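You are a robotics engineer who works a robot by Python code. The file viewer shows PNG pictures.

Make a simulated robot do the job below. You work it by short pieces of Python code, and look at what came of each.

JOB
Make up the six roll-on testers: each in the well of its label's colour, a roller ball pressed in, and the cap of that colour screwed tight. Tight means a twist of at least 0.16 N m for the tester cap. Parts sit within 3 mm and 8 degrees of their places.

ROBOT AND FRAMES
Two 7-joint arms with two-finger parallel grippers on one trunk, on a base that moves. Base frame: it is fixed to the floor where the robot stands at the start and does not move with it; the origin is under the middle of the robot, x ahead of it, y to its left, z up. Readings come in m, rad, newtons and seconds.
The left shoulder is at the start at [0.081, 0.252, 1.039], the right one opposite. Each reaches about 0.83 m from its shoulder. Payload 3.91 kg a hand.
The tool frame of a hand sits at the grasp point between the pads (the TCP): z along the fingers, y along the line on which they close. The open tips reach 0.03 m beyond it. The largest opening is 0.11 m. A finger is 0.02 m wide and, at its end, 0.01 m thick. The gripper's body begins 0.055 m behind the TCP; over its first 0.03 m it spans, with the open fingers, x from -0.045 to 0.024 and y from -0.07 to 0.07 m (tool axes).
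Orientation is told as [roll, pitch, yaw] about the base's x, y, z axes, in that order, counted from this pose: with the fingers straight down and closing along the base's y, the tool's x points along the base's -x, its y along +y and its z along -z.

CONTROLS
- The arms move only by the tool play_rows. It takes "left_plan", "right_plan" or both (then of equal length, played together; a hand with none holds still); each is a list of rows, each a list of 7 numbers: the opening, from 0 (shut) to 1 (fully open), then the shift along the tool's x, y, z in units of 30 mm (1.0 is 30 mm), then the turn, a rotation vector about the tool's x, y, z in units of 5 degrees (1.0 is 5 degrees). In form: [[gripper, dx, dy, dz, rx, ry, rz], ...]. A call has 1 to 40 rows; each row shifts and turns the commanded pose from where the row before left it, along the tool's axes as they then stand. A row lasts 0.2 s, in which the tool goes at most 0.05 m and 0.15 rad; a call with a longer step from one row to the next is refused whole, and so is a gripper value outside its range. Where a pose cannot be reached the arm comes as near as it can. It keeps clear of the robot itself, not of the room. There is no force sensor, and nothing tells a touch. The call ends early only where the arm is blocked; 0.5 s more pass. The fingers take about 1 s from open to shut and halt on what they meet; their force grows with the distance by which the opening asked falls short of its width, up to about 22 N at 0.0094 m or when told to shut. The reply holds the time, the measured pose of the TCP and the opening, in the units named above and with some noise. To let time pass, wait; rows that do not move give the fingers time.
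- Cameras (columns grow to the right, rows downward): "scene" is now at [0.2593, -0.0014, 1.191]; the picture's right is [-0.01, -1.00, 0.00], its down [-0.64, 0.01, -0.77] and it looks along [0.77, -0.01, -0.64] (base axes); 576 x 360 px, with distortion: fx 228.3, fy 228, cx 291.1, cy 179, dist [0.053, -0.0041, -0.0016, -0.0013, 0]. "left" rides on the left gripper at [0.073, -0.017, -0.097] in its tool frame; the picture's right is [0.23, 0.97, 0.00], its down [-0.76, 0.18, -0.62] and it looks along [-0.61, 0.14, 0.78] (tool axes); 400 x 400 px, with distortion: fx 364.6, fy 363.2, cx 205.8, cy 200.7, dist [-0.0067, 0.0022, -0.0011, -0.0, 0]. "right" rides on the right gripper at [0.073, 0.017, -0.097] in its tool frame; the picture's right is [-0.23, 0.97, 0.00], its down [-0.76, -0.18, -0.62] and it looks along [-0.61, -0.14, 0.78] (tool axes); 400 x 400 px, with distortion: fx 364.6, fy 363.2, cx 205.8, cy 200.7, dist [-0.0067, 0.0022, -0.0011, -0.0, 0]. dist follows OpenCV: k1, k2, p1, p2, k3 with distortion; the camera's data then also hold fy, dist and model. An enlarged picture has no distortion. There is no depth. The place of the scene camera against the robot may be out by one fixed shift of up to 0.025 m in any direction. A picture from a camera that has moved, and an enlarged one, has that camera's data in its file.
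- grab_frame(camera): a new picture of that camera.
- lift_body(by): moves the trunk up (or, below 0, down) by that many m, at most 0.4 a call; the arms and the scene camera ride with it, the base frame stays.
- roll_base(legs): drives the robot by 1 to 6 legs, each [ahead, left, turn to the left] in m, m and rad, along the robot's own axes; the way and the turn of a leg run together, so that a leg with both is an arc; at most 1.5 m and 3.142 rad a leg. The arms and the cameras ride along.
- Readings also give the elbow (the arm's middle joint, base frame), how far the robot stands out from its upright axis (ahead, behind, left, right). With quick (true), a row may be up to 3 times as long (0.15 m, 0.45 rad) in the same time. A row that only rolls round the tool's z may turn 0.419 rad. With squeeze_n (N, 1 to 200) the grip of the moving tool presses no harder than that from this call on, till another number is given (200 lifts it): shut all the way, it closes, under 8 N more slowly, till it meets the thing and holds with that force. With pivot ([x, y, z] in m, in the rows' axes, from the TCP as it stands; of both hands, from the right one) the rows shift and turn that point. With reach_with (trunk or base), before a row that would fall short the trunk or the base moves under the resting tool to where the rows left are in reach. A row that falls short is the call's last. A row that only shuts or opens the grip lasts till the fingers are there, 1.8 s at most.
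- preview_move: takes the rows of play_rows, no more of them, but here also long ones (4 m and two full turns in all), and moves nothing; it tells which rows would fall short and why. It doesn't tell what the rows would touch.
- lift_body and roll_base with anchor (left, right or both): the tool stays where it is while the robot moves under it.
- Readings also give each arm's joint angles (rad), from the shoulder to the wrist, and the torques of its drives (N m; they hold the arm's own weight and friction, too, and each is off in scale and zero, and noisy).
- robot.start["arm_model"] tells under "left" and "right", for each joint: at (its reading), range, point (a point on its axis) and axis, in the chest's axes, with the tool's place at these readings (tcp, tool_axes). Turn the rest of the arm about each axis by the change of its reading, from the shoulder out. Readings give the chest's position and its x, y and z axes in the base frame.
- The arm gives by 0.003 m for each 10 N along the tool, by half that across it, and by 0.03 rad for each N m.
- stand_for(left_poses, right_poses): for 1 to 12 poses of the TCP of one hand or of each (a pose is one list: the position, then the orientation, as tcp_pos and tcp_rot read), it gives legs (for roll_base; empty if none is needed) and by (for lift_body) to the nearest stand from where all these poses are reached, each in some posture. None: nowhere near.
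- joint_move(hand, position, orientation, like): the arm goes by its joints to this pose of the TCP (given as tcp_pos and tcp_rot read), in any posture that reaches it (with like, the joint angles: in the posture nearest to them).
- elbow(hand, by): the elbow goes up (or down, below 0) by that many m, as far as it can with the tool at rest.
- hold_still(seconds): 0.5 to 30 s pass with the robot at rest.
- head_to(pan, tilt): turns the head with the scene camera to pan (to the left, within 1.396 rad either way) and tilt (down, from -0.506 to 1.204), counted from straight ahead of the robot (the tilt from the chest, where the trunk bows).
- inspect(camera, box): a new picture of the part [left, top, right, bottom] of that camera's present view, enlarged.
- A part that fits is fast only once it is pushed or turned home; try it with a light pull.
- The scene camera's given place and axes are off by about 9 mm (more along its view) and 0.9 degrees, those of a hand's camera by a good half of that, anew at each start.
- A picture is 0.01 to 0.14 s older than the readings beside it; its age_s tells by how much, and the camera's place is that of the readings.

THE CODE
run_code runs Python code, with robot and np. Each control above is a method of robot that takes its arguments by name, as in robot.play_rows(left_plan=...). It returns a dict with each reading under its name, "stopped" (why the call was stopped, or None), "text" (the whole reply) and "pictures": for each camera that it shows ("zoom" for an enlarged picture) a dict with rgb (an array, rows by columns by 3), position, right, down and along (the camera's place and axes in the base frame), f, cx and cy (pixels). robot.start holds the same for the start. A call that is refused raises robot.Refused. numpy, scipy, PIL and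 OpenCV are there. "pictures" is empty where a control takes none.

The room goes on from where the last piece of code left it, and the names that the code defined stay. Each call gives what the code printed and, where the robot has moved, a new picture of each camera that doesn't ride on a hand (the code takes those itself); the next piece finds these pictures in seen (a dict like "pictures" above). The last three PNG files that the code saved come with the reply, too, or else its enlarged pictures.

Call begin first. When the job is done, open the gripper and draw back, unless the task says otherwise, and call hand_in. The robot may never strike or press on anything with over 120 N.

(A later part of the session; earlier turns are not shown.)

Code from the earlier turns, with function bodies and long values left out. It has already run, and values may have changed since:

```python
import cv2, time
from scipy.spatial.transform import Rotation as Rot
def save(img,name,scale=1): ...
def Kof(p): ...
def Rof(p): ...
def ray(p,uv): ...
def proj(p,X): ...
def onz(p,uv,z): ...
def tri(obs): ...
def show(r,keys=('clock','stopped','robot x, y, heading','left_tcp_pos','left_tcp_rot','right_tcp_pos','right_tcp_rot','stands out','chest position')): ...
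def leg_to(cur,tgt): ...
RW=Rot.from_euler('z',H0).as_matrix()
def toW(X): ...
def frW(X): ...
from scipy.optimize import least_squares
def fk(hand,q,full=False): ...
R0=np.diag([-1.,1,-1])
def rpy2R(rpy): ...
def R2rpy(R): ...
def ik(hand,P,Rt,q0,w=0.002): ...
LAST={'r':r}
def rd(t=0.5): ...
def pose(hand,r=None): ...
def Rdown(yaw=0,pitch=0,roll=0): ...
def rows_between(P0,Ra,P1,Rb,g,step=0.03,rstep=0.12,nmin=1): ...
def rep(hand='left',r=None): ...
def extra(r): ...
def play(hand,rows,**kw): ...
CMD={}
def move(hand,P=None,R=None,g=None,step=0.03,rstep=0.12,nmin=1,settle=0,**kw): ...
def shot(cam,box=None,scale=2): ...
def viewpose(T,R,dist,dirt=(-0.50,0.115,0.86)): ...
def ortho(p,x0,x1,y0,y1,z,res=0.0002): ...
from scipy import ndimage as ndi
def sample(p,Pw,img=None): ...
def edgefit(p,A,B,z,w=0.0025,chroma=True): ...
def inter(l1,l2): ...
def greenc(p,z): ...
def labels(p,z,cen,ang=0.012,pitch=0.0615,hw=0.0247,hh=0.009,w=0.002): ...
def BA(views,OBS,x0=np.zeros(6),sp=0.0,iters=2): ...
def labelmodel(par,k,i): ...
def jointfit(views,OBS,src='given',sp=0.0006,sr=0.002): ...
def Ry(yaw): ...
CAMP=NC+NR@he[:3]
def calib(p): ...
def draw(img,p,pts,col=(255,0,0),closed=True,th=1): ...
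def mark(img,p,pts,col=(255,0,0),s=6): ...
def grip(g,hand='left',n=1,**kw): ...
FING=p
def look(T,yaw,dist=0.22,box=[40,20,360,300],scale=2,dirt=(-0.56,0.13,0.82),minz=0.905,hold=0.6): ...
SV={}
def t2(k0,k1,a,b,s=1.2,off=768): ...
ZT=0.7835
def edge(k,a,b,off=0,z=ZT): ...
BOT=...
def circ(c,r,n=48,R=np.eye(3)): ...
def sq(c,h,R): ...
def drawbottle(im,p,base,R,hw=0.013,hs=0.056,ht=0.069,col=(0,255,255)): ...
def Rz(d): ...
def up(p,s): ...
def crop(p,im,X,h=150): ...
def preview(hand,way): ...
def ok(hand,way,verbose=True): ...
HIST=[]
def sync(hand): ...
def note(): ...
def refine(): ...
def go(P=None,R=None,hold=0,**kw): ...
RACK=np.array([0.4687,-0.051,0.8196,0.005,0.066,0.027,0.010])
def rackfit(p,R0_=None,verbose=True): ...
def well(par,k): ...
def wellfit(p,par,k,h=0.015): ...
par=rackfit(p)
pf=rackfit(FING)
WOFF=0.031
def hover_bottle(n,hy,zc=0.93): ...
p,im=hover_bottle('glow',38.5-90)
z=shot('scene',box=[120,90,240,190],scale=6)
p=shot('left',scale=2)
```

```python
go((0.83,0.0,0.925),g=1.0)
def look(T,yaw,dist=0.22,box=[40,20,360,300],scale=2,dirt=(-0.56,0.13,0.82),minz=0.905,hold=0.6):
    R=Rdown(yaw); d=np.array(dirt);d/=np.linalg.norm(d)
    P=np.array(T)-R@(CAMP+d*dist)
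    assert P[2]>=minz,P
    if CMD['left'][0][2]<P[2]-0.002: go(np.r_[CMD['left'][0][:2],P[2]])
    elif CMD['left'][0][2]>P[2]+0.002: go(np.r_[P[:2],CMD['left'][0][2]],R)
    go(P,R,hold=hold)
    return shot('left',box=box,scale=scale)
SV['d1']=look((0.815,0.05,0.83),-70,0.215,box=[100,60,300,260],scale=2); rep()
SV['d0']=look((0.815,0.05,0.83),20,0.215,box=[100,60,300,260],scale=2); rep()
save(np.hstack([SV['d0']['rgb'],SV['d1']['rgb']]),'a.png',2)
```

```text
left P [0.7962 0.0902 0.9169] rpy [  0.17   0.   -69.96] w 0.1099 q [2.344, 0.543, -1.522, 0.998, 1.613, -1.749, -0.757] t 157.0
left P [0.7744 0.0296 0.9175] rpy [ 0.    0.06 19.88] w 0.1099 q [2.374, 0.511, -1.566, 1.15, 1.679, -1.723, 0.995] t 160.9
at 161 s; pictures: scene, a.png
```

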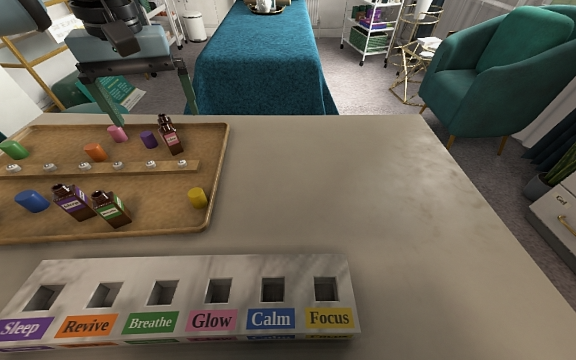

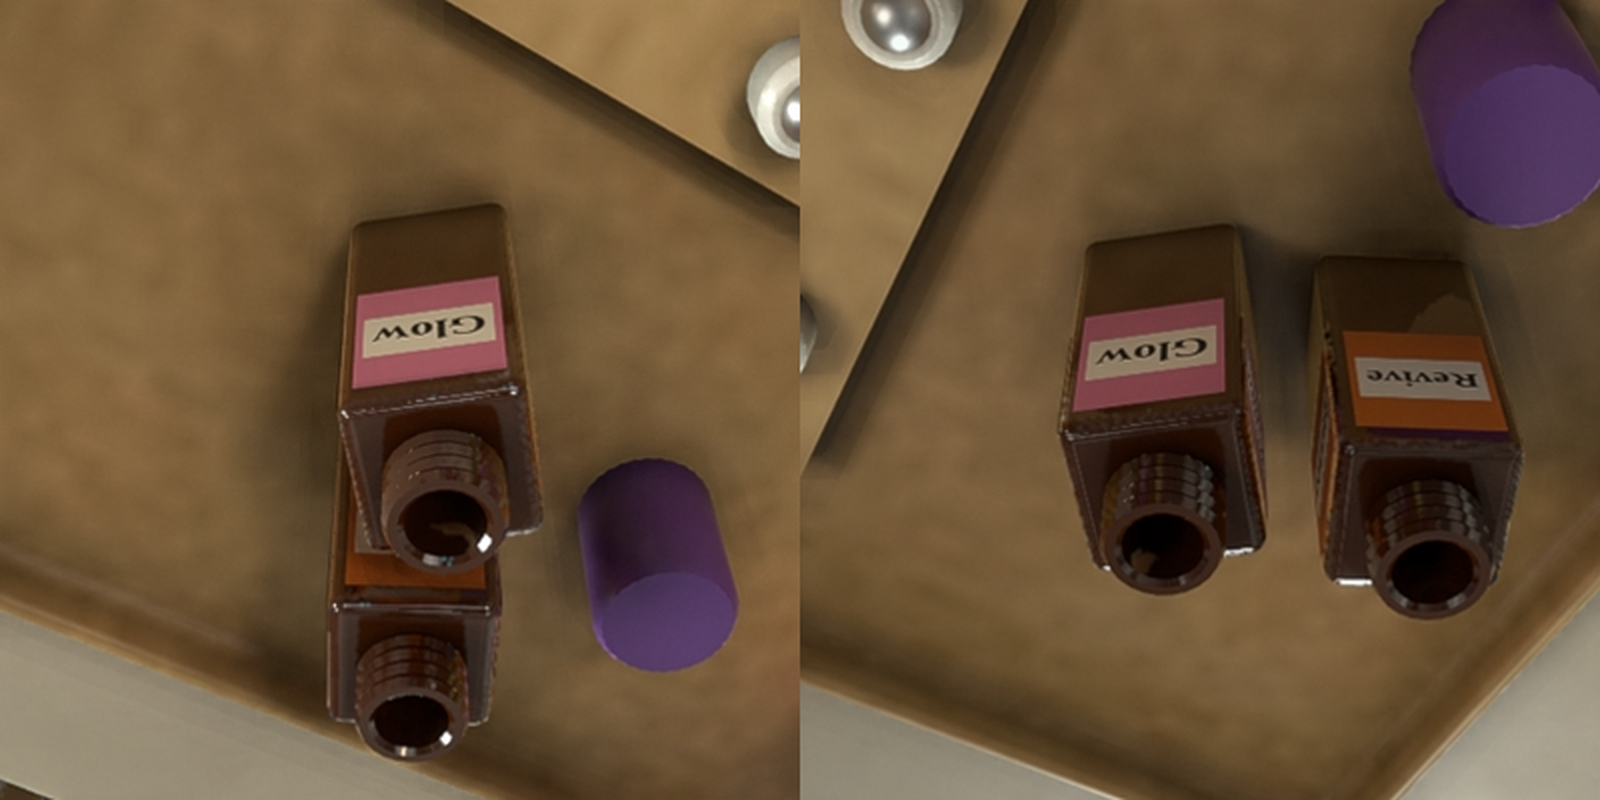

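```python
X,e=t2('d0','d1',(443,521),(1165,546),2,800); print('glow',X,e)
X2,e=t2('d0','d1',(411,715),(1432,572),2,800); print('revive',X2,e)
def edge2(k,a,b,off=0,z=ZT,s=2):
    A=onz(SV[k],(np.array(a)-[off,0])/s,z);B=onz(SV[k],(np.array(b)-[off,0])/s,z); d=B-A
    return round((np.degrees(np.arctan2(d[1],d[0]))+45)%90-45,1),round(np.linalg.norm(d),4)
print(edge2('d0',(354,224),(503,203)),edge2('d1',(1088,243),(1236,223),800),edge2('d1',(1318,255),(1468,261),800))
BOT['glow']=[X[0],X[1],39.0]
p,im=hover_bottle('glow',39); save(im,'a.png',1.5)
```

```text
glow [0.8072 0.049  0.8517] [0.0002, 0.0002]
revive [0.8401 0.0648 0.8517] [0.0004, 0.0004]
(np.float64(41.1), np.float64(0.0247)) (np.float64(40.8), np.float64(0.0248)) (np.float64(30.0), np.float64(0.0253))
left P [0.8076 0.0501 0.8902] rpy [ 0.    0.23 38.73] w 0.0456 q [2.353, 0.445, -1.613, 0.937, 1.674, -1.677, 1.171] t 164.0
at 164 s; pictures: scene, a.png
```

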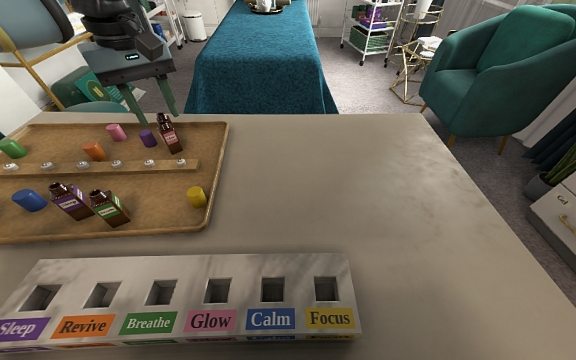

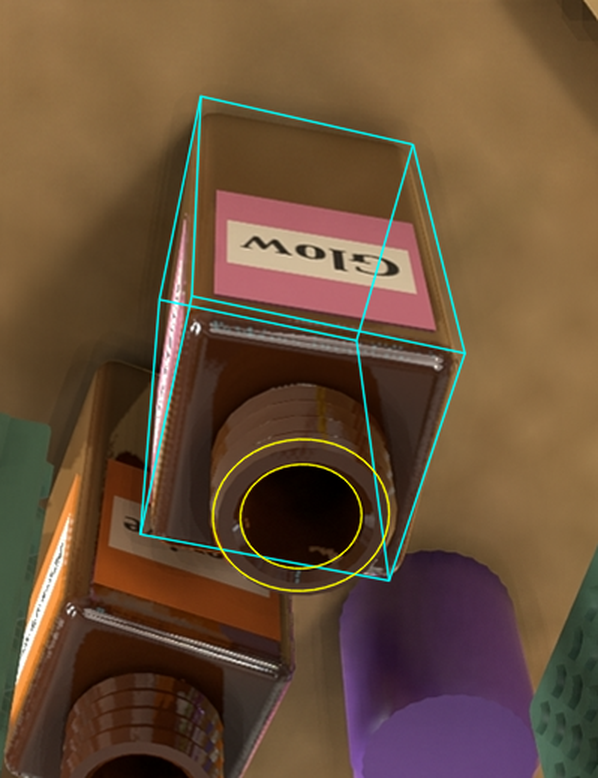

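```python
BOT['glow'][2]=41.0
GZ=0.063
def inhand_bottle(p,dx=0,dz=0):
    P,R=p['cmd']['left']; im=p['rgb'].copy()
    drawbottle(im,p,P+R@np.array([dx,0,GZ+dz]),R@R0); return im
def pick_bottle(n,hy,zup=0.93):
    x,y,a_=BOT[n]
    go((x,y,0.892),Rdown(hy)); go((x,y,ZT+GZ),step=0.015,hold=0.5)
    r=grip(0.0,squeeze_n=16); rd(0.5); rep()
    w=LAST['r']['left_grip_width']; assert 0.02<w<0.029,w
    go((x,y,ZT+GZ+0.015),step=0.008); go((x,y,zup),step=0.02,hold=0.5); rep()
    p=shot('left',box=[150,40,283,173+80],scale=3); return p
p=pick_bottle('glow',41); save(inhand_bottle(p),'a.png',1.3)
```

```text
left P [0.8095 0.049  0.847 ] rpy [ 0.06  0.29 40.74] w 0.0257 q [2.244, 0.456, -1.602, 0.962, 1.621, -1.599, 1.216] t 168.0
left P [0.8079 0.0486 0.9297] rpy [ 0.06  0.29 40.74] w 0.0257 q [2.393, 0.414, -1.62, 0.876, 1.698, -1.719, 1.178] t 170.5
at 171 s; pictures: scene, a.png
```

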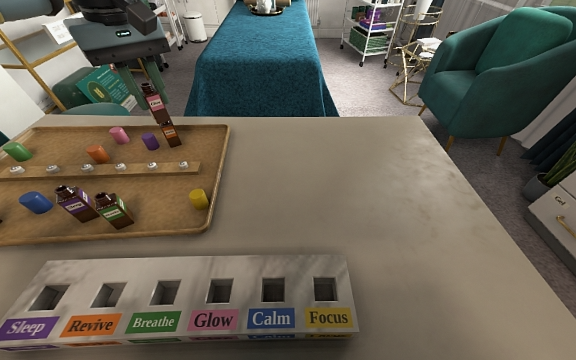

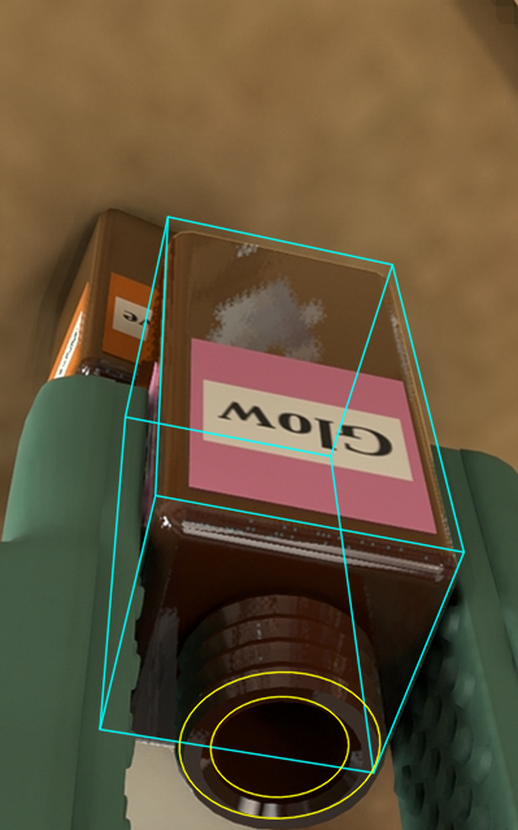

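```python
WELL=dict(sleep=0,revive=1,breathe=2,glow=3,calm=4,focus=5)
PAR=par.copy()
def over_well(n,dx=0,zc=0.95):
    k=WELL[n]; w=well(PAR,k); R=Rdown(np.degrees(PAR[3]))
    P=CMD['left'][0]
    if P[0]>0.76: go((0.74,P[1],0.935))
    go(np.r_[CMD['left'][0][:2],zc]); go((w[0]+dx,w[1],zc),R,step=0.03); go((w[0]+dx,w[1],w[2]+GZ+0.008),step=0.02,hold=0.7); rep()
    p=shot('left',box=[10,0,398,200],scale=2); pr=rackfit(p); return p,pr
def showwell(n,pr,dx=0):
    p=shot('left',box=[150,40,283,173+60],scale=3); im=inhand_bottle(p,dx); draw(im,p,sq(well(pr,WELL[n]),0.015,Rz(np.degrees(pr[3])))); return p,im
p,pr=over_well('glow',-0.0007); print(well(pr,3),CMD['left'][0])
p2,im=showwell('glow',pr,-0.0007); save(im,'a.png',1.3)
```

```text
left P [ 0.5    -0.1169  0.8903] rpy [ 0.   -0.06  0.57] w 0.0257 q [2.379, 0.515, -1.508, 2.217, 1.798, -1.595, 1.717] t 176.5
rack 5 [ 0.4692 -0.0505  0.8186  0.0012] rms 0.07
[ 0.5003 -0.1165  0.8186] [ 0.4994 -0.1175  0.8898]
at 177 s; pictures: scene, a.png
```

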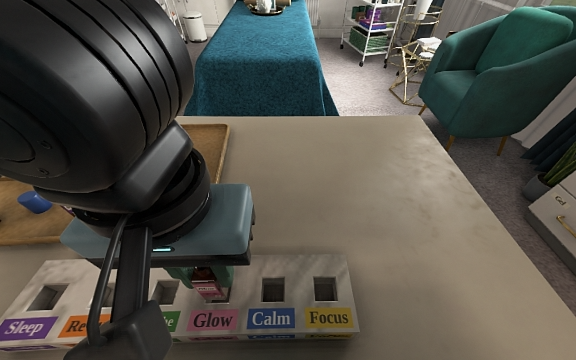

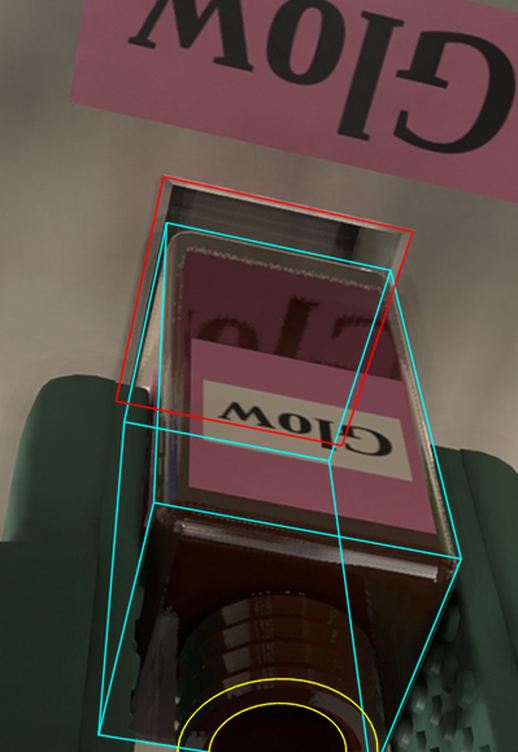

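```python
def wrench(r,tau):
    q=r['left_joint angles']; P,Rt,pts,axs=fk('left',q,True); Cx=RW.T@np.array(r['chest axes']).T
    J=np.array([np.r_[Cx@np.cross(a,P-p),Cx@a] for p,a in zip(pts,axs)])
    sd=np.array([.5,.5,.3,.3,.06,.06,.04])
    return -np.linalg.lstsq(J/sd[:,None],np.array(tau)/sd,rcond=None)[0]
def tq(n=1,t=0.5):
    T=[]
    for i in range(n): T.append(rd(t)['left_joint torques'])
    return np.mean(T,0)
def stat(t0=None,tag='',n=1):
    t=tq(n); r=LAST['r']; Pm,Rm=pose('left'); Pc,Rc=CMD['left']
    s=f"{tag} zc {Pc[2]:.4f} err mm {((Pm-Pc)*1000).round(1)} rot {np.degrees(Rot.from_matrix(Rm@Rc.T).as_rotvec()).round(1)} w {r['left_grip_width']} t7 {t[6]:.3f}"
    if t0 is not None: s+=f" F {wrench(r,t-t0)[:3].round(1)}"
    print(s); return t,Pm-Pc
def insert_bottle(n,pr,dx=0,depth=0.0235):
    w=well(pr,WELL[n]); R=Rdown(np.degrees(RACK[3]))
    go((w[0]+dx,w[1],w[2]+GZ+0.005),R); go((w[0]+dx,w[1],w[2]+GZ+0.002)); t0,e0=stat(tag='above')
    for d in (0.003,0.009,0.017,depth):
        go((w[0]+dx,w[1],w[2]+GZ-d),step=0.002); t,e=stat(t0,f'd={d}')
        if e[2]-e0[2]>0.0028: print('resisted'); return False
    return True
okk=insert_bottle('glow',pr,-0.0007)
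p2,im=showwell('glow',pr,-0.0007); save(im,'a.png',1.3)
```

```text
above zc 0.8836 err mm [ 2.  -0.1  0.6] rot [ 0.  -0.1  0.3] w 0.0257 t7 -0.010
d=0.003 zc 0.8786 err mm [ 2.8 -0.4  0.6] rot [ 0.  -0.1  0.3] w 0.0257 t7 -0.010 F [ 0.1 -0.4 -0.6]
d=0.009 zc 0.8726 err mm [ 0.9 -0.5  0.1] rot [ 0.  -0.1  0.3] w 0.0257 t7 -0.020 F [ 0.9  1.  -0.3]
d=0.017 zc 0.8646 err mm [ 0.8 -0.1 -0.5] rot [ 0.  -0.1  0.3] w 0.0257 t7 0.010 F [ 1.1 -1.2  0.1]
d=0.0235 zc 0.8581 err mm [ 0.4 -0.  -0.5] rot [ 0.  -0.1  0.3] w 0.0257 t7 0.010 F [ 1.8 -1.2  0.3]
at 185 s; pictures: scene, a.png
```

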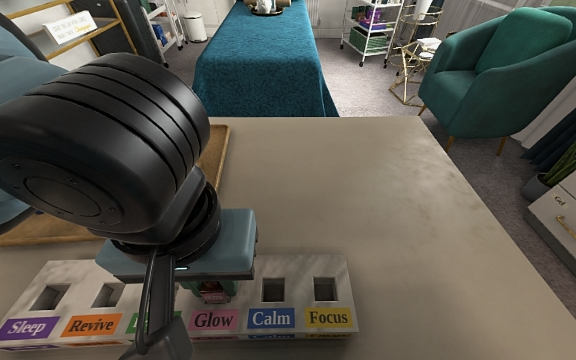

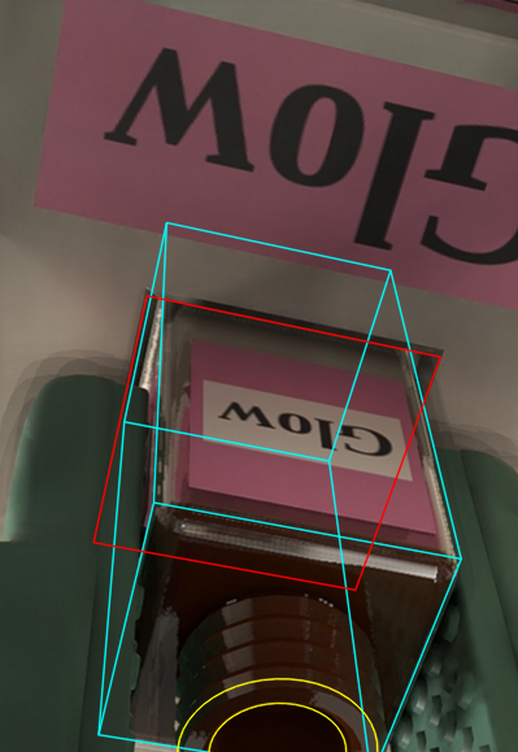

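```python
t0,e0=stat(tag='ref',n=3)
w=well(pr,3)
for d in (0.025,0.026,0.027,0.028):
    go(np.r_[CMD['left'][0][:2],w[2]+GZ-d],step=0.001); t,e=stat(t0,f'd={d}',n=2)
    if wrench(LAST['r'],t-t0)[2]>3: break
p2,im=showwell('glow',pr,-0.0007); save(im,'a.png',1.3)
```

```text
ref zc 0.8581 err mm [ 0.5 -0.  -0.5] rot [ 0.  -0.1  0.3] w 0.0257 t7 -0.023
d=0.025 zc 0.8566 err mm [0.9 1.3 1. ] rot [ 0.  -0.1  0.3] w 0.0257 t7 -0.005 F [ 0.1  0.7 -0.4]
d=0.026 zc 0.8556 err mm [1.  1.4 1.6] rot [ 0.  -0.1  0.3] w 0.0257 t7 -0.025 F [ 1.1 -0.6  3. ]
d=0.027 zc 0.8546 err mm [0.9 1.2 2.6] rot [-0.   0.1  0.3] w 0.0257 t7 -0.015 F [1.1 0.6 5.9]
at 191 s; pictures: scene, a.png
```

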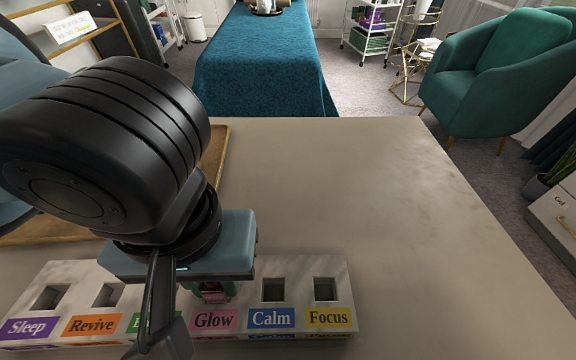

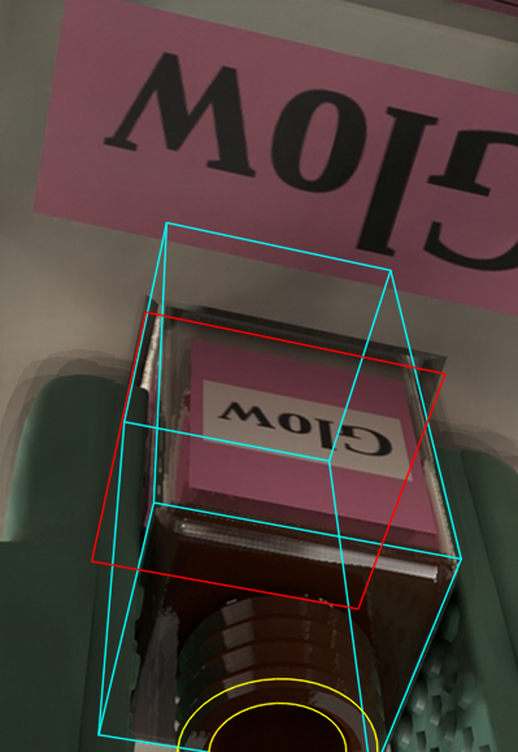

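```python
def release_up(w=0.042,z=0.93):
    grip(w/0.11); rd(0.5); P=CMD['left'][0]; go((P[0],P[1],z),step=0.02)
go(np.r_[CMD['left'][0][:2],w[2]+GZ-0.025],step=0.001); release_up(); rd(0.5)
p=shot('left',box=[106,10,306,210],scale=2); im=p['rgb'].copy(); drawbottle(im,p,well(pr,3)-[0,0,0.025],Rz(0.3)); save(im,'b.png',1.5)
BOT['revive']=[0.8407,0.0646,30.0]
p,im=hover_bottle('revive',30); save(im,'a.png',1.0)
```

```text
left P [0.8424 0.0653 0.8921] rpy [-0.17  0.17 29.85] w 0.0456 q [2.29, 0.281, -1.532, 0.546, 1.571, -1.693, 0.789] t 198.1
at 198 s; pictures: scene, b.png, a.png
```

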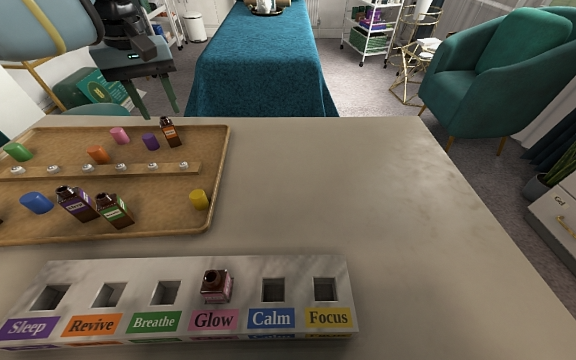

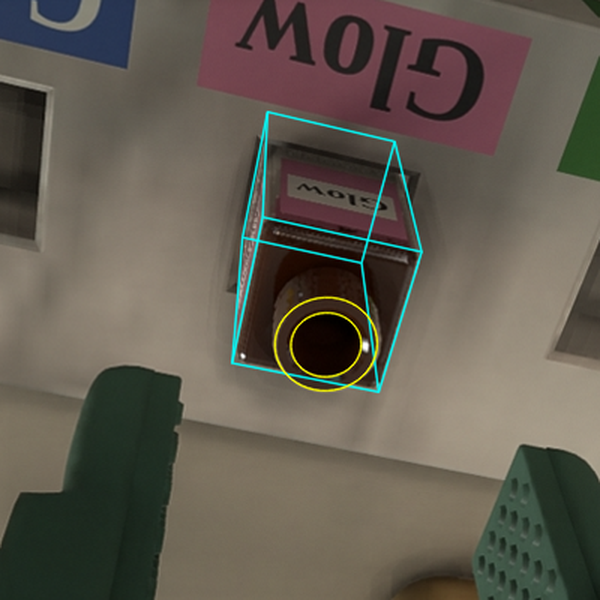

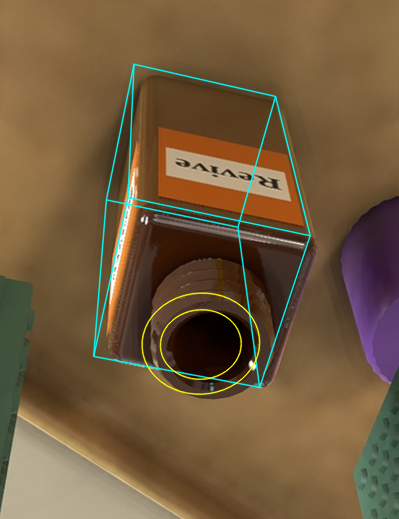

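```python
X=onz(p,(210,350),0.852); print(X); BOT['revive'][:2]=X[:2]
grip(0.038/0.11)
p=pick_bottle('revive',30); im1=inhand_bottle(p)
p,pr=over_well('revive',-0.0003); print(well(pr,1),CMD['left'][0])
p2,im=showwell('revive',pr,-0.0003); save(np.hstack([im1[:im.shape[0]],im]),'a.png',1.0)
```

```text
[0.8406 0.0664 0.852 ]
left P [0.8419 0.0657 0.8453] rpy [-0.17  0.17 29.85] w 0.0258 q [2.26, 0.318, -1.634, 0.616, 1.648, -1.602, 0.819] t 202.6
left P [0.8417 0.0666 0.9291] rpy [-0.17  0.17 29.85] w 0.0258 q [2.375, 0.225, -1.588, 0.422, 1.627, -1.747, 0.721] t 205.2
left P [0.4989 0.0146 0.8906] rpy [-0.06 -0.06  0.46] w 0.0258 q [2.334, 0.976, -1.452, 2.372, 1.801, -1.676, 1.421] t 211.2
rack 5 [ 0.4684 -0.0507  0.8184  0.0028] rms 0.14
[0.4992 0.0154 0.8184] [0.4992 0.0145 0.8898]
at 211 s; pictures: scene, a.png
```

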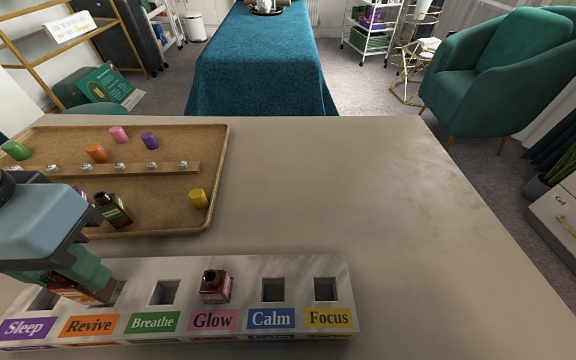

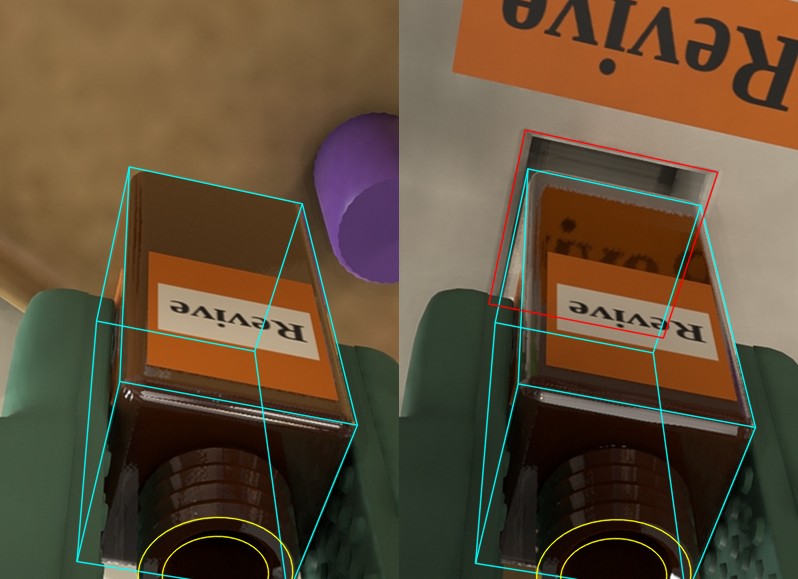

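```python
def insert_bottle(n,pr,dx=0):
    w=well(pr,WELL[n]); R=Rdown(np.degrees(RACK[3]))
    go((w[0]+dx,w[1],w[2]+GZ+0.005),R); go((w[0]+dx,w[1],w[2]+GZ+0.002)); t0,e0=stat(tag='above',n=2)
    for d in (0.003,0.012,0.022,0.0255):
        go((w[0]+dx,w[1],w[2]+GZ-d),step=0.002); t,e=stat(t0,f'd={d}')
        F=wrench(LAST['r'],t-t0)
        if F[2]>6 and d<0.024: print('resisted'); return False
    return True
assert insert_bottle('revive',pr,-0.0001)
release_up()
p,im=hover_bottle('breathe',29.7); save(im,'a.png',1.0)
```

```text
above zc 0.8834 err mm [ 1.1 -0.2  0.7] rot [-0.1 -0.1  0.2] w 0.0258 t7 -0.020
d=0.003 zc 0.8784 err mm [ 0.4 -0.2  0.1] rot [-0.1 -0.1  0.2] w 0.0258 t7 -0.020 F [ 0.8 -0.8  0.1]
d=0.012 zc 0.8694 err mm [ 1.5 -0.6  0.3] rot [-0.1 -0.1  0.2] w 0.0258 t7 0.010 F [0.4 0.9 0.9]
d=0.022 zc 0.8594 err mm [1.  1.  0.3] rot [-0.1 -0.1  0.2] w 0.0258 t7 -0.020 F [ 2.  -1.4  1. ]
d=0.0255 zc 0.8559 err mm [ 1.4 -0.3 -0.4] rot [-0.1 -0.1  0.2] w 0.0258 t7 -0.040 F [ 2.4 -0.9  3.7]
left P [0.6274 0.0737 0.8925] rpy [ 0.    0.17 29.74] w 0.0457 q [2.313, 0.955, -1.503, 1.904, 1.698, -1.705, 1.478] t 225.3
at 225 s; pictures: scene, a.png
```

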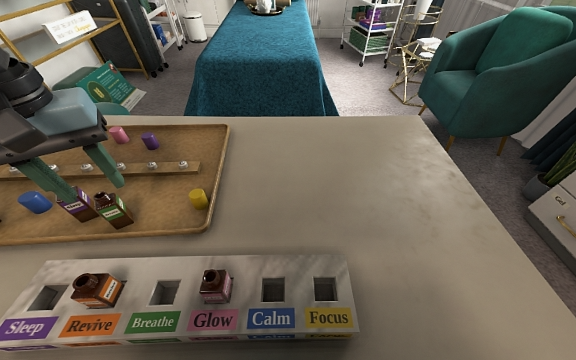

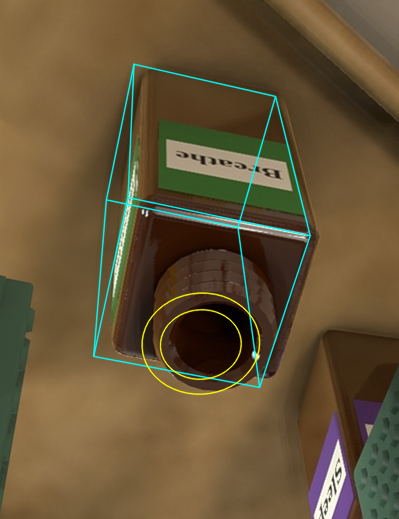

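```python
X=onz(p,(213,340),0.852); print(X); BOT['breathe'][:2]=X[:2]
grip(0.040/0.11)
p=pick_bottle('breathe',29.7,0.95)
p,pr=over_well('breathe',-0.0002); print(well(pr,2),CMD['left'][0])
p2,im=showwell('breathe',pr,-0.0002); save(im,'a.png',1.0)
```

```text
[0.625  0.0751 0.852 ]
left P [0.6269 0.075  0.847 ] rpy [ 0.    0.17 29.74] w 0.0256 q [2.241, 0.972, -1.552, 1.936, 1.623, -1.618, 1.482] t 229.6
left P [0.625  0.0756 0.9503] rpy [-0.17  0.06 29.68] w 0.0256 q [2.409, 0.93, -1.459, 1.854, 1.785, -1.808, 1.475] t 232.3
left P [ 0.5008 -0.0503  0.8892] rpy [0. 0. 0.] w 0.0256 q [2.33, 0.742, -1.468, 2.314, 1.785, -1.646, 1.588] t 236.1
rack 5 [ 0.4677 -0.0513  0.8186  0.0089] rms 0.14
[ 0.4987 -0.051   0.8186] [ 0.4996 -0.0515  0.8898]
at 236 s; pictures: scene, a.png
```

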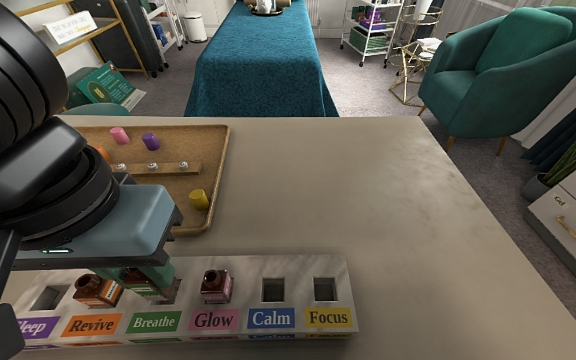

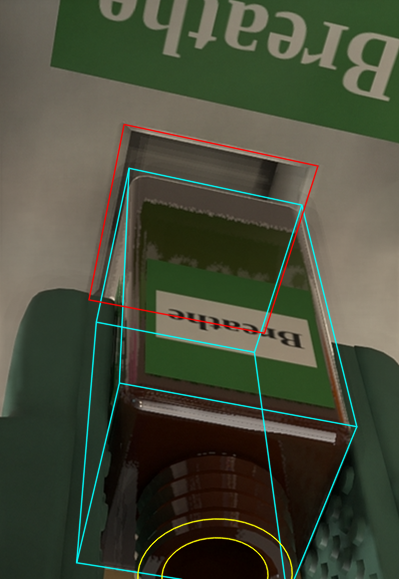

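```python
assert insert_bottle('breathe',pr,-0.0007)
release_up(0.040)
p,im=hover_bottle('sleep',33); save(im,'a.png',1.0)
```

```text
above zc 0.8836 err mm [ 0.4  0.5 -0.4] rot [ 0.   0.  -0.3] w 0.0256 t7 -0.020
d=0.003 zc 0.8786 err mm [ 1.2 -0.6 -0.2] rot [ 0.  -0.2 -0.2] w 0.0256 t7 -0.030 F [1.4 0.4 0.7]
d=0.012 zc 0.8696 err mm [ 0.9 -0.1  0.8] rot [ 0.  -0.2 -0.2] w 0.0256 t7 -0.070 F [ 3.8 -1.5  1.7]
d=0.022 zc 0.8596 err mm [ 1.1 -0.9 -0.3] rot [ 0.  -0.2 -0.2] w 0.0256 t7 -0.040 F [ 4.9 -1.8  1.6]
d=0.0255 zc 0.8561 err mm [2.2 0.3 1.9] rot [ 0.  -0.2 -0.2] w 0.0256 t7 -0.080 F [ 5.2 -0.6  3.2]
left P [0.6426 0.1366 0.892 ] rpy [-0.11  0.23 32.83] w 0.0456 q [2.295, 1.051, -1.503, 1.81, 1.669, -1.717, 1.342] t 249.9
at 250 s; pictures: scene, a.png
```

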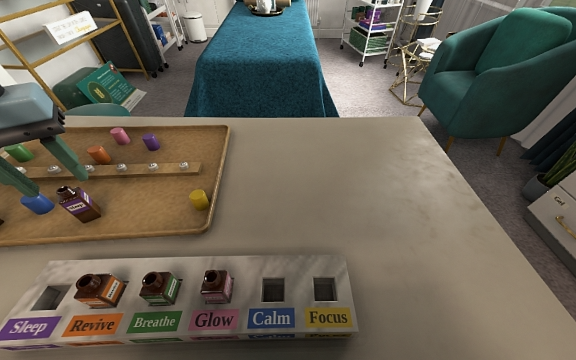

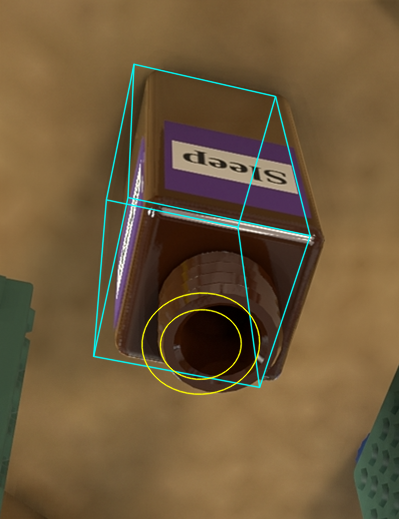

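```python
X=onz(p,(218,342),0.852); print(X); BOT['sleep'][:2]=X[:2]
grip(0.042/0.11)
p=pick_bottle('sleep',33,0.95)
p,pr=over_well('sleep',0); print(well(pr,0),CMD['left'][0])
p2,im=showwell('sleep',pr,0); save(im,'a.png',1.0)
```

```text
[0.6388 0.1379 0.852 ]
left P [0.6397 0.1378 0.8464] rpy [-0.11  0.23 32.83] w 0.0256 q [2.206, 1.072, -1.524, 1.84, 1.604, -1.632, 1.342] t 254.6
left P [0.6409 0.1377 0.9495] rpy [-0.11  0.23 32.83] w 0.0256 q [2.389, 1.025, -1.447, 1.761, 1.74, -1.84, 1.34] t 257.5
left P [0.4998 0.0811 0.891 ] rpy [-0.06 -0.11  0.52] w 0.0256 q [2.307, 1.201, -1.436, 2.377, 1.78, -1.707, 1.201] t 261.2
rack 5 [ 0.4675 -0.0509  0.8184  0.0016] rms 0.18
[0.4983 0.0812 0.8184] [0.4993 0.0805 0.8898]
at 261 s; pictures: scene, a.png
```

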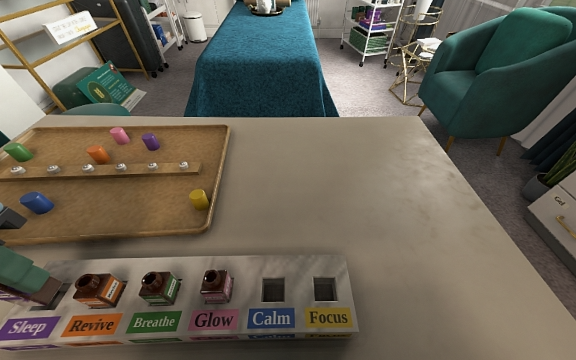

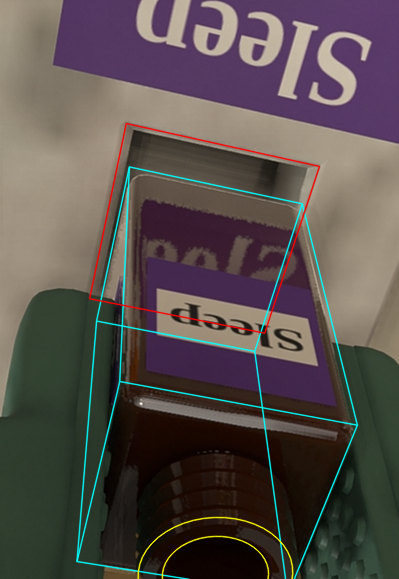

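```python
assert insert_bottle('sleep',pr,0.0003)
release_up(0.040)
p,im=hover_bottle('focus',-92.4); save(im,'a.png',1.0)
```

```text
above zc 0.8834 err mm [ 1.3 -0.5  0.3] rot [-0.1 -0.1  0.2] w 0.0256 t7 -0.040
d=0.003 zc 0.8784 err mm [ 0.3 -0.2 -0.1] rot [-0.1 -0.1  0.2] w 0.0256 t7 -0.020 F [ 0.8 -1.3  0.7]
d=0.012 zc 0.8694 err mm [ 1.1 -0.   0.4] rot [-0.1 -0.1  0.2] w 0.0256 t7 -0.030 F [ 1.5 -1.6  0.1]
d=0.022 zc 0.8594 err mm [ 1.6 -0.2  0.8] rot [-0.1 -0.1  0.2] w 0.0256 t7 0.010 F [ 3.7 -1.6  2. ]
d=0.0255 zc 0.8559 err mm [ 1.1 -0.6  0.4] rot [-0.1 -0.1  0.2] w 0.0256 t7 -0.020 F [ 2.3 -0.7  4. ]
left P [0.6202 0.2773 0.891 ] rpy [  0.11  -0.11 -92.13] w 0.0456 q [2.175, 1.297, -1.332, 1.689, 1.595, -1.792, -1.215] t 276.9
at 277 s; pictures: scene, a.png
```

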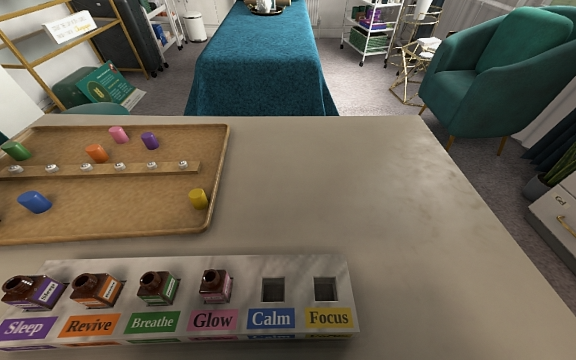

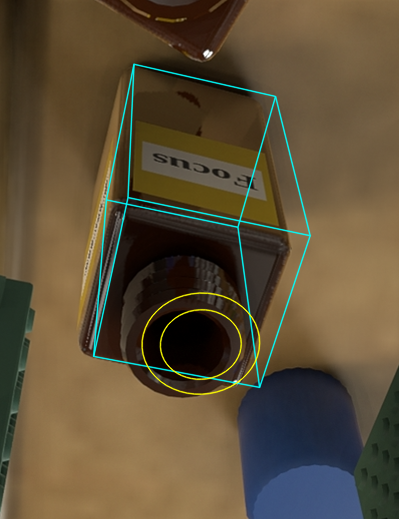

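```python
X=onz(p,(182,348),0.852); print(X); BOT['focus'][:2]=X[:2]
grip(0.042/0.11)
p=pick_bottle('focus',-92.4,0.95)
p,pr=over_well('focus',0); print(well(pr,5),CMD['left'][0])
p2,im=showwell('focus',pr,0); save(im,'a.png',1.0)
```

```text
[0.6176 0.2764 0.852 ]
left P [0.6193 0.2764 0.8462] rpy [  0.11  -0.11 -92.13] w 0.0257 q [2.082, 1.319, -1.354, 1.721, 1.562, -1.684, -1.211] t 281.5
left P [0.619  0.2764 0.9486] rpy [  0.11  -0.11 -92.13] w 0.0257 q [2.225, 1.253, -1.232, 1.642, 1.614, -1.944, -1.21] t 284.1
left P [ 0.5013 -0.2498  0.8892] rpy [0.06 0.34 0.4 ] w 0.0257 q [2.424, 0.099, -1.567, 1.89, 1.81, -1.524, 1.791] t 290.3
rack 4 [ 0.4695 -0.0502  0.8188  0.0035] rms 0.08
[ 0.5011 -0.2481  0.8188] [ 0.5007 -0.2495  0.8898]
at 290 s; pictures: scene, a.png
```

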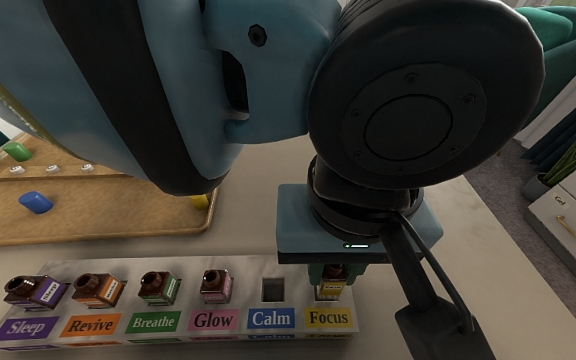

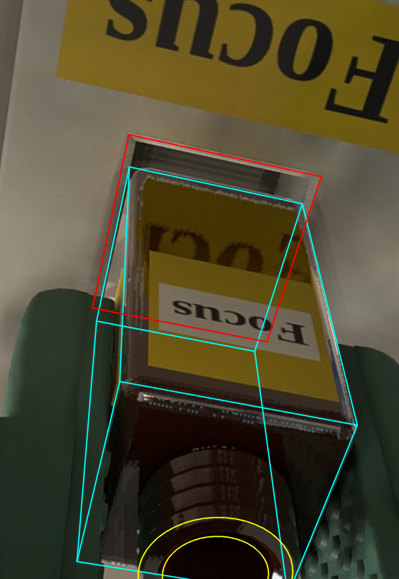

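```python
assert insert_bottle('focus',pr,0.0006)
release_up(0.040)
BOT['calm'][:2]=[0.6076,0.3255]
p,im=hover_bottle('calm',-19.5); save(im,'a.png',1.0)
```

```text
above zc 0.8838 err mm [ 0.7 -0.2  0.2] rot [0.1 0.3 0.1] w 0.0257 t7 -0.020
d=0.003 zc 0.8788 err mm [ 1.  -0.6 -0.1] rot [0.1 0.3 0.1] w 0.0257 t7 -0.020 F [ 0.2 -0.  -0.3]
d=0.012 zc 0.8698 err mm [ 0.9 -0.5  0. ] rot [0.1 0.3 0.1] w 0.0257 t7 -0.040 F [ 0.4 -1.4 -0.8]
d=0.022 zc 0.8598 err mm [ 1.3 -0.4 -0.9] rot [0.1 0.3 0.1] w 0.0257 t7 0.010 F [ 1.7  0.5 -0.5]
d=0.0255 zc 0.8563 err mm [2.5 0.  1.3] rot [0.1 0.2 0.1] w 0.0257 t7 -0.090 F [ 1.7 -2.5  1.5]
left P [0.6083 0.3251 0.8902] rpy [  0.11   0.17 -19.31] w 0.0457 q [2.244, 1.367, -1.415, 1.623, 1.592, -1.782, -0.079] t 305.8
at 306 s; pictures: scene, a.png
```

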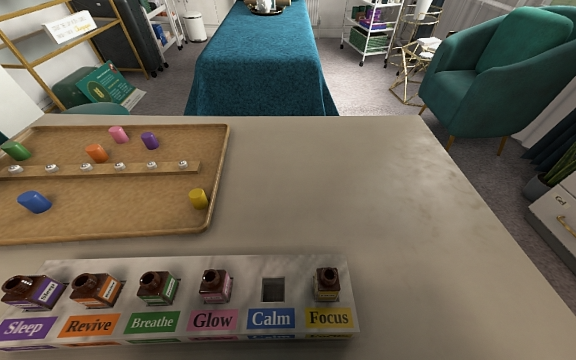

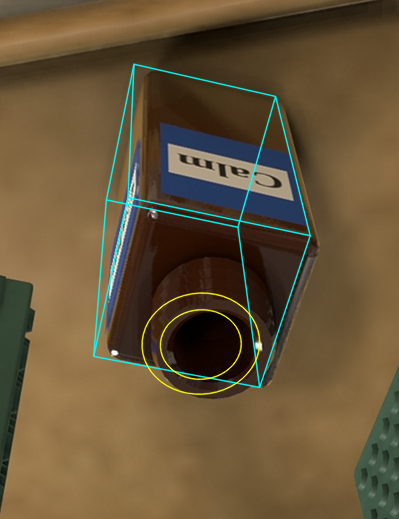

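```python
X=onz(p,(212,349),0.852); print(X); BOT['calm'][:2]=X[:2]
grip(0.042/0.11)
p=pick_bottle('calm',-21,0.95)
p,pr=over_well('calm',0); print(well(pr,4),CMD['left'][0])
p2,im=showwell('calm',pr,0); save(im,'a.png',1.0)
```

```text
[0.6088 0.327  0.852 ]
left P [0.6098 0.3264 0.8449] rpy [  0.     0.06 -20.8 ] w 0.0258 q [2.15, 1.384, -1.44, 1.637, 1.567, -1.667, -0.11] t 310.3
left P [0.6094 0.3271 0.9486] rpy [  0.     0.06 -20.8 ] w 0.0258 q [2.279, 1.318, -1.302, 1.559, 1.59, -1.934, -0.115] t 313.1
left P [ 0.5012 -0.1841  0.8894] rpy [-0.06  0.17  0.29] w 0.0258 q [2.328, 0.3, -1.471, 2.07, 1.759, -1.627, 1.785] t 319.3
rack 5 [ 0.4681 -0.0507  0.8188  0.005 ] rms 0.17
[ 0.4998 -0.1826  0.8188] [ 0.5004 -0.1835  0.8898]
at 319 s; pictures: scene, a.png
```

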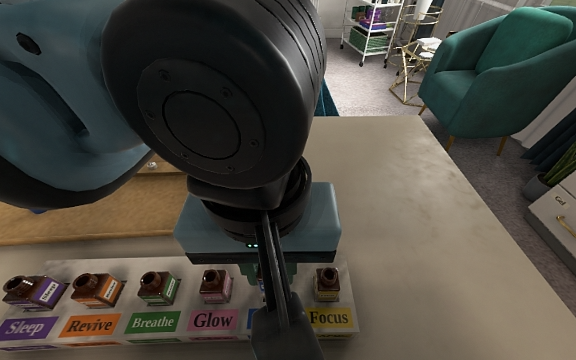

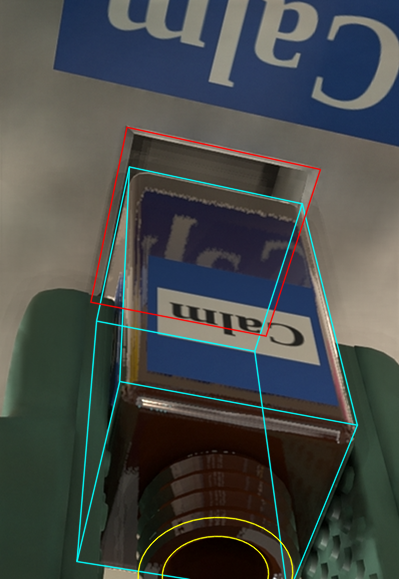

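```python
assert insert_bottle('calm',pr,0.0004)
release_up(0.040); refine()
go((0.70,0.0135,0.93),g=0.04/0.11)
B0=np.array([0.7515,0.0135])
go((B0[0],B0[1],0.87),Rdown(0)); go((B0[0],B0[1],0.848),hold=0.6); rep()
SV['e0']=shot('left',box=[180,90,247,157],scale=6)
go(None,Rdown(-90),hold=0.6); rep()
SV['e1']=shot('left',box=[180,90,247,157],scale=6)
save(np.hstack([SV['e0']['rgb'],SV['e1']['rgb']]),'a.png',2)
```

```text
above zc 0.8838 err mm [1.7 0.4 0.3] rot [-0.1  0.2  0. ] w 0.0258 t7 -0.030
d=0.003 zc 0.8788 err mm [ 1.5 -0.2  0. ] rot [-0.1  0.2 -0.1] w 0.0258 t7 0.010 F [1. 0. 1.]
d=0.012 zc 0.8698 err mm [1.7 0.  0.2] rot [-0.1  0.2  0. ] w 0.0258 t7 -0.020 F [ 0.4 -0.6  0. ]
d=0.022 zc 0.8598 err mm [ 1.5 -0.8  0.6] rot [-0.1  0.2 -0.1] w 0.0258 t7 -0.020 F [ 0.6 -0.6  0. ]
d=0.0255 zc 0.8563 err mm [ 2.4 -0.6 -0.1] rot [-0.2  0.1  0.1] w 0.0258 t7 -0.030 F [ 3.9 -0.3  2. ]
refine n 32 [ 0.78  0.04 -0.34] [-0.09  0.04  0.  ]
left P [0.7519 0.0127 0.8475] rpy [-0.06  0.11 -0.06] w 0.0406 q [2.185, 0.562, -1.471, 1.335, 1.548, -1.667, 0.768] t 335.2
left P [0.7521 0.0131 0.8475] rpy [ -0.17   0.06 -90.24] w 0.0406 q [2.213, 0.564, -1.497, 1.335, 1.571, -1.66, -0.803] t 339.0
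at 339 s; pictures: scene, a.png
```

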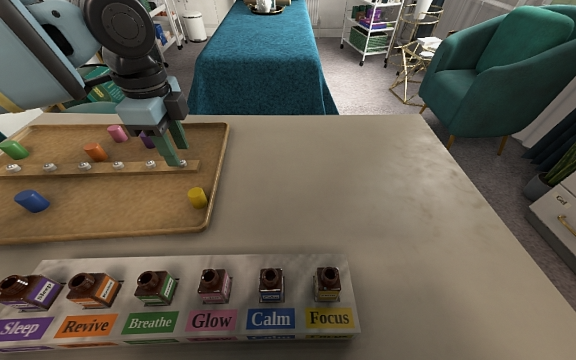

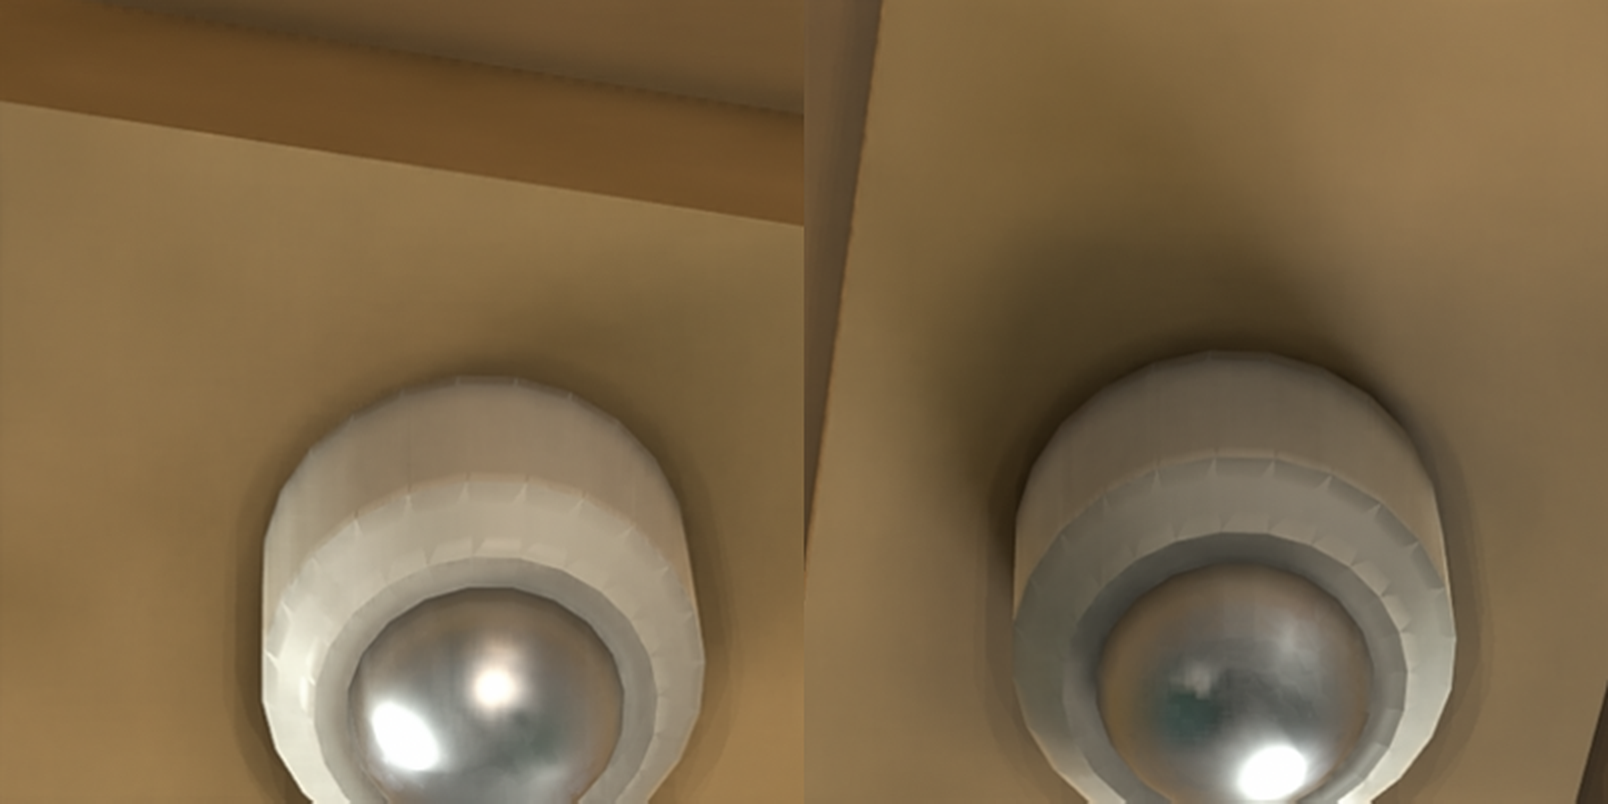

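```python
from scipy.spatial import ConvexHull
def pproj(p,X):
    Xc=(np.atleast_2d(X)-p['position'])@Rof(p); return p['f']*Xc[:,:2]/Xc[:,2:]+[p['cx'],p['cy']]
def zoomat(X,scale=6,cam='left',p0=None):
    q=calib(dict(cam='left',cmd=dict(CMD),f=364.6,cx=205.8,cy=200.7)); u=pproj(q,X)[0]; h=200/scale
    l=int(round(min(max(u[0]-h,0),400-2*h-1)));t=int(round(min(max(u[1]-h,0),400-2*h-1)))
    return shot('left',box=[l,t,l+int(2*h),t+int(2*h)],scale=scale)
def revpts(prof,X,R=np.eye(3),n=96): return np.vstack([circ(np.array(X)+R[:,2]*z,r,n,R) for r,z in prof])
def edgesearch(p,uv,nrm,w,sig=1.5,sign=0):
    ss=np.arange(-w,w+0.01,0.5); tn=np.c_[-nrm[:,1],nrm[:,0]]; acc=0
    for o in (-2,-1,0,1,2):
        G=uv[:,None,:]+ss[None,:,None]*nrm[:,None,:]+o*tn[:,None,:]
        acc=acc+cv2.remap(p['rgb'].astype(np.float32),G[...,0].astype(np.float32),G[...,1].astype(np.float32),cv2.INTER_LINEAR,borderMode=cv2.BORDER_REPLICATE)
    d=ndi.gaussian_filter1d(acc/5,sig*2,axis=1,order=1,mode='nearest')
    g=np.linalg.norm(d,axis=2) if sign==0 else np.maximum(0,sign*d.sum(2))
    k=g.argmax(1); return ss[k],g.max(1),(k>0)&(k<len(ss)-1)
def hullsamples(p,pts,step=6):
    uv=pproj(p,pts); v=ConvexHull(uv).vertices; out=[]; c=uv.mean(0); acc=0
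    for i,j in zip(v,np.roll(v,-1)):
        L=np.linalg.norm(uv[j]-uv[i]); d=(uv[j]-uv[i])/L; n=np.array([d[1],-d[0]]); n*=np.sign(n@(uv[i]-c))
        while acc<L: out.append((i,j,acc/L,*n)); acc+=step
        acc-=L
    o=np.array(out); return o[:,0].astype(int),o[:,1].astype(int),o[:,2:3],o[:,3:5]
def fitmodel(views,model,x0,ws=(25,10,5,4),prior=None,mask=None,verbose=True):
    x=np.array(x0,float)
    for w in ws:
        data=[]
        for p in views:
            pts=model(x); i,j,t,n=hullsamples(p,pts); Xs=pts[i]*(1-t)+pts[j]*t; uv=pproj(p,Xs)
            s,g,okk=edgesearch(p,uv,n,w); Hh,Ww=p['rgb'].shape[:2]
            okk&=(uv[:,0]>3)&(uv[:,1]>3)&(uv[:,0]<Ww-3)&(uv[:,1]<Hh-3)&(g>0.4)
            if mask is not None: okk&=mask(p,uv,n,Xs)
            data.append((p,i[okk],j[okk],t[okk],n[okk],(uv+s[:,None]*n)[okk]))
        def f(y):
            pts=model(y); res=[((pproj(p,pts[i]*(1-t)+pts[j]*t)-e)*n).sum(1) for p,i,j,t,n,e in data]
            if prior is not None: res.append(prior(y))
            return np.concatenate(res)
        s=least_squares(f,x,x_scale=0.001,loss='cauchy',f_scale=max(1.0,w/4)); x=s.x
    if verbose: print('fit',(x).round(5),'n',len(s.fun),'mad',np.median(np.abs(s.fun)).round(2))
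    return x
def drawhull(im,p,pts,col=(255,0,0)):
    uv=pproj(p,pts); cv2.polylines(im,[np.round(uv[ConvexHull(uv).vertices]*16).astype(np.int32)],True,col,1,cv2.LINE_AA,4)
EV=[]
for yaw in (-90,-180,0):
    go(None,Rdown(yaw),hold=0.6); EV.append(zoomat((B0[0],B0[1],0.799)))
def rollermodel(x): return revpts([(x[3],0),(x[3],x[4])],x[:3])
x=fitmodel(EV,rollermodel,[B0[0],B0[1],0.7932,0.0078,0.0065],mask=lambda p,uv,n,X:n[:,1]<0.75)
ims=[]
for p in EV:
    im=p['rgb'].copy(); drawhull(im,p,rollermodel(x)); draw(im,p,circ(x[:3]+[0,0,x[4]],x[3]),(0,255,0)); ims.append(im)
    y=fitmodel([p],lambda y:rollermodel(np.r_[y,x[3:]]),x[:3],mask=lambda p,uv,n,X:n[:,1]<0.75)
save(np.hstack(ims),'a.png',1.3)
```

```text
fit [0.751  0.0147 0.7947 0.0077 0.0076] n 291 mad 0.71
fit [0.751  0.0147 0.7947] n 97 mad 0.37
fit [0.7513 0.0146 0.7953] n 96 mad 0.45
fit [0.751  0.0147 0.7946] n 97 mad 0.48
at 350 s; pictures: scene, a.png
```

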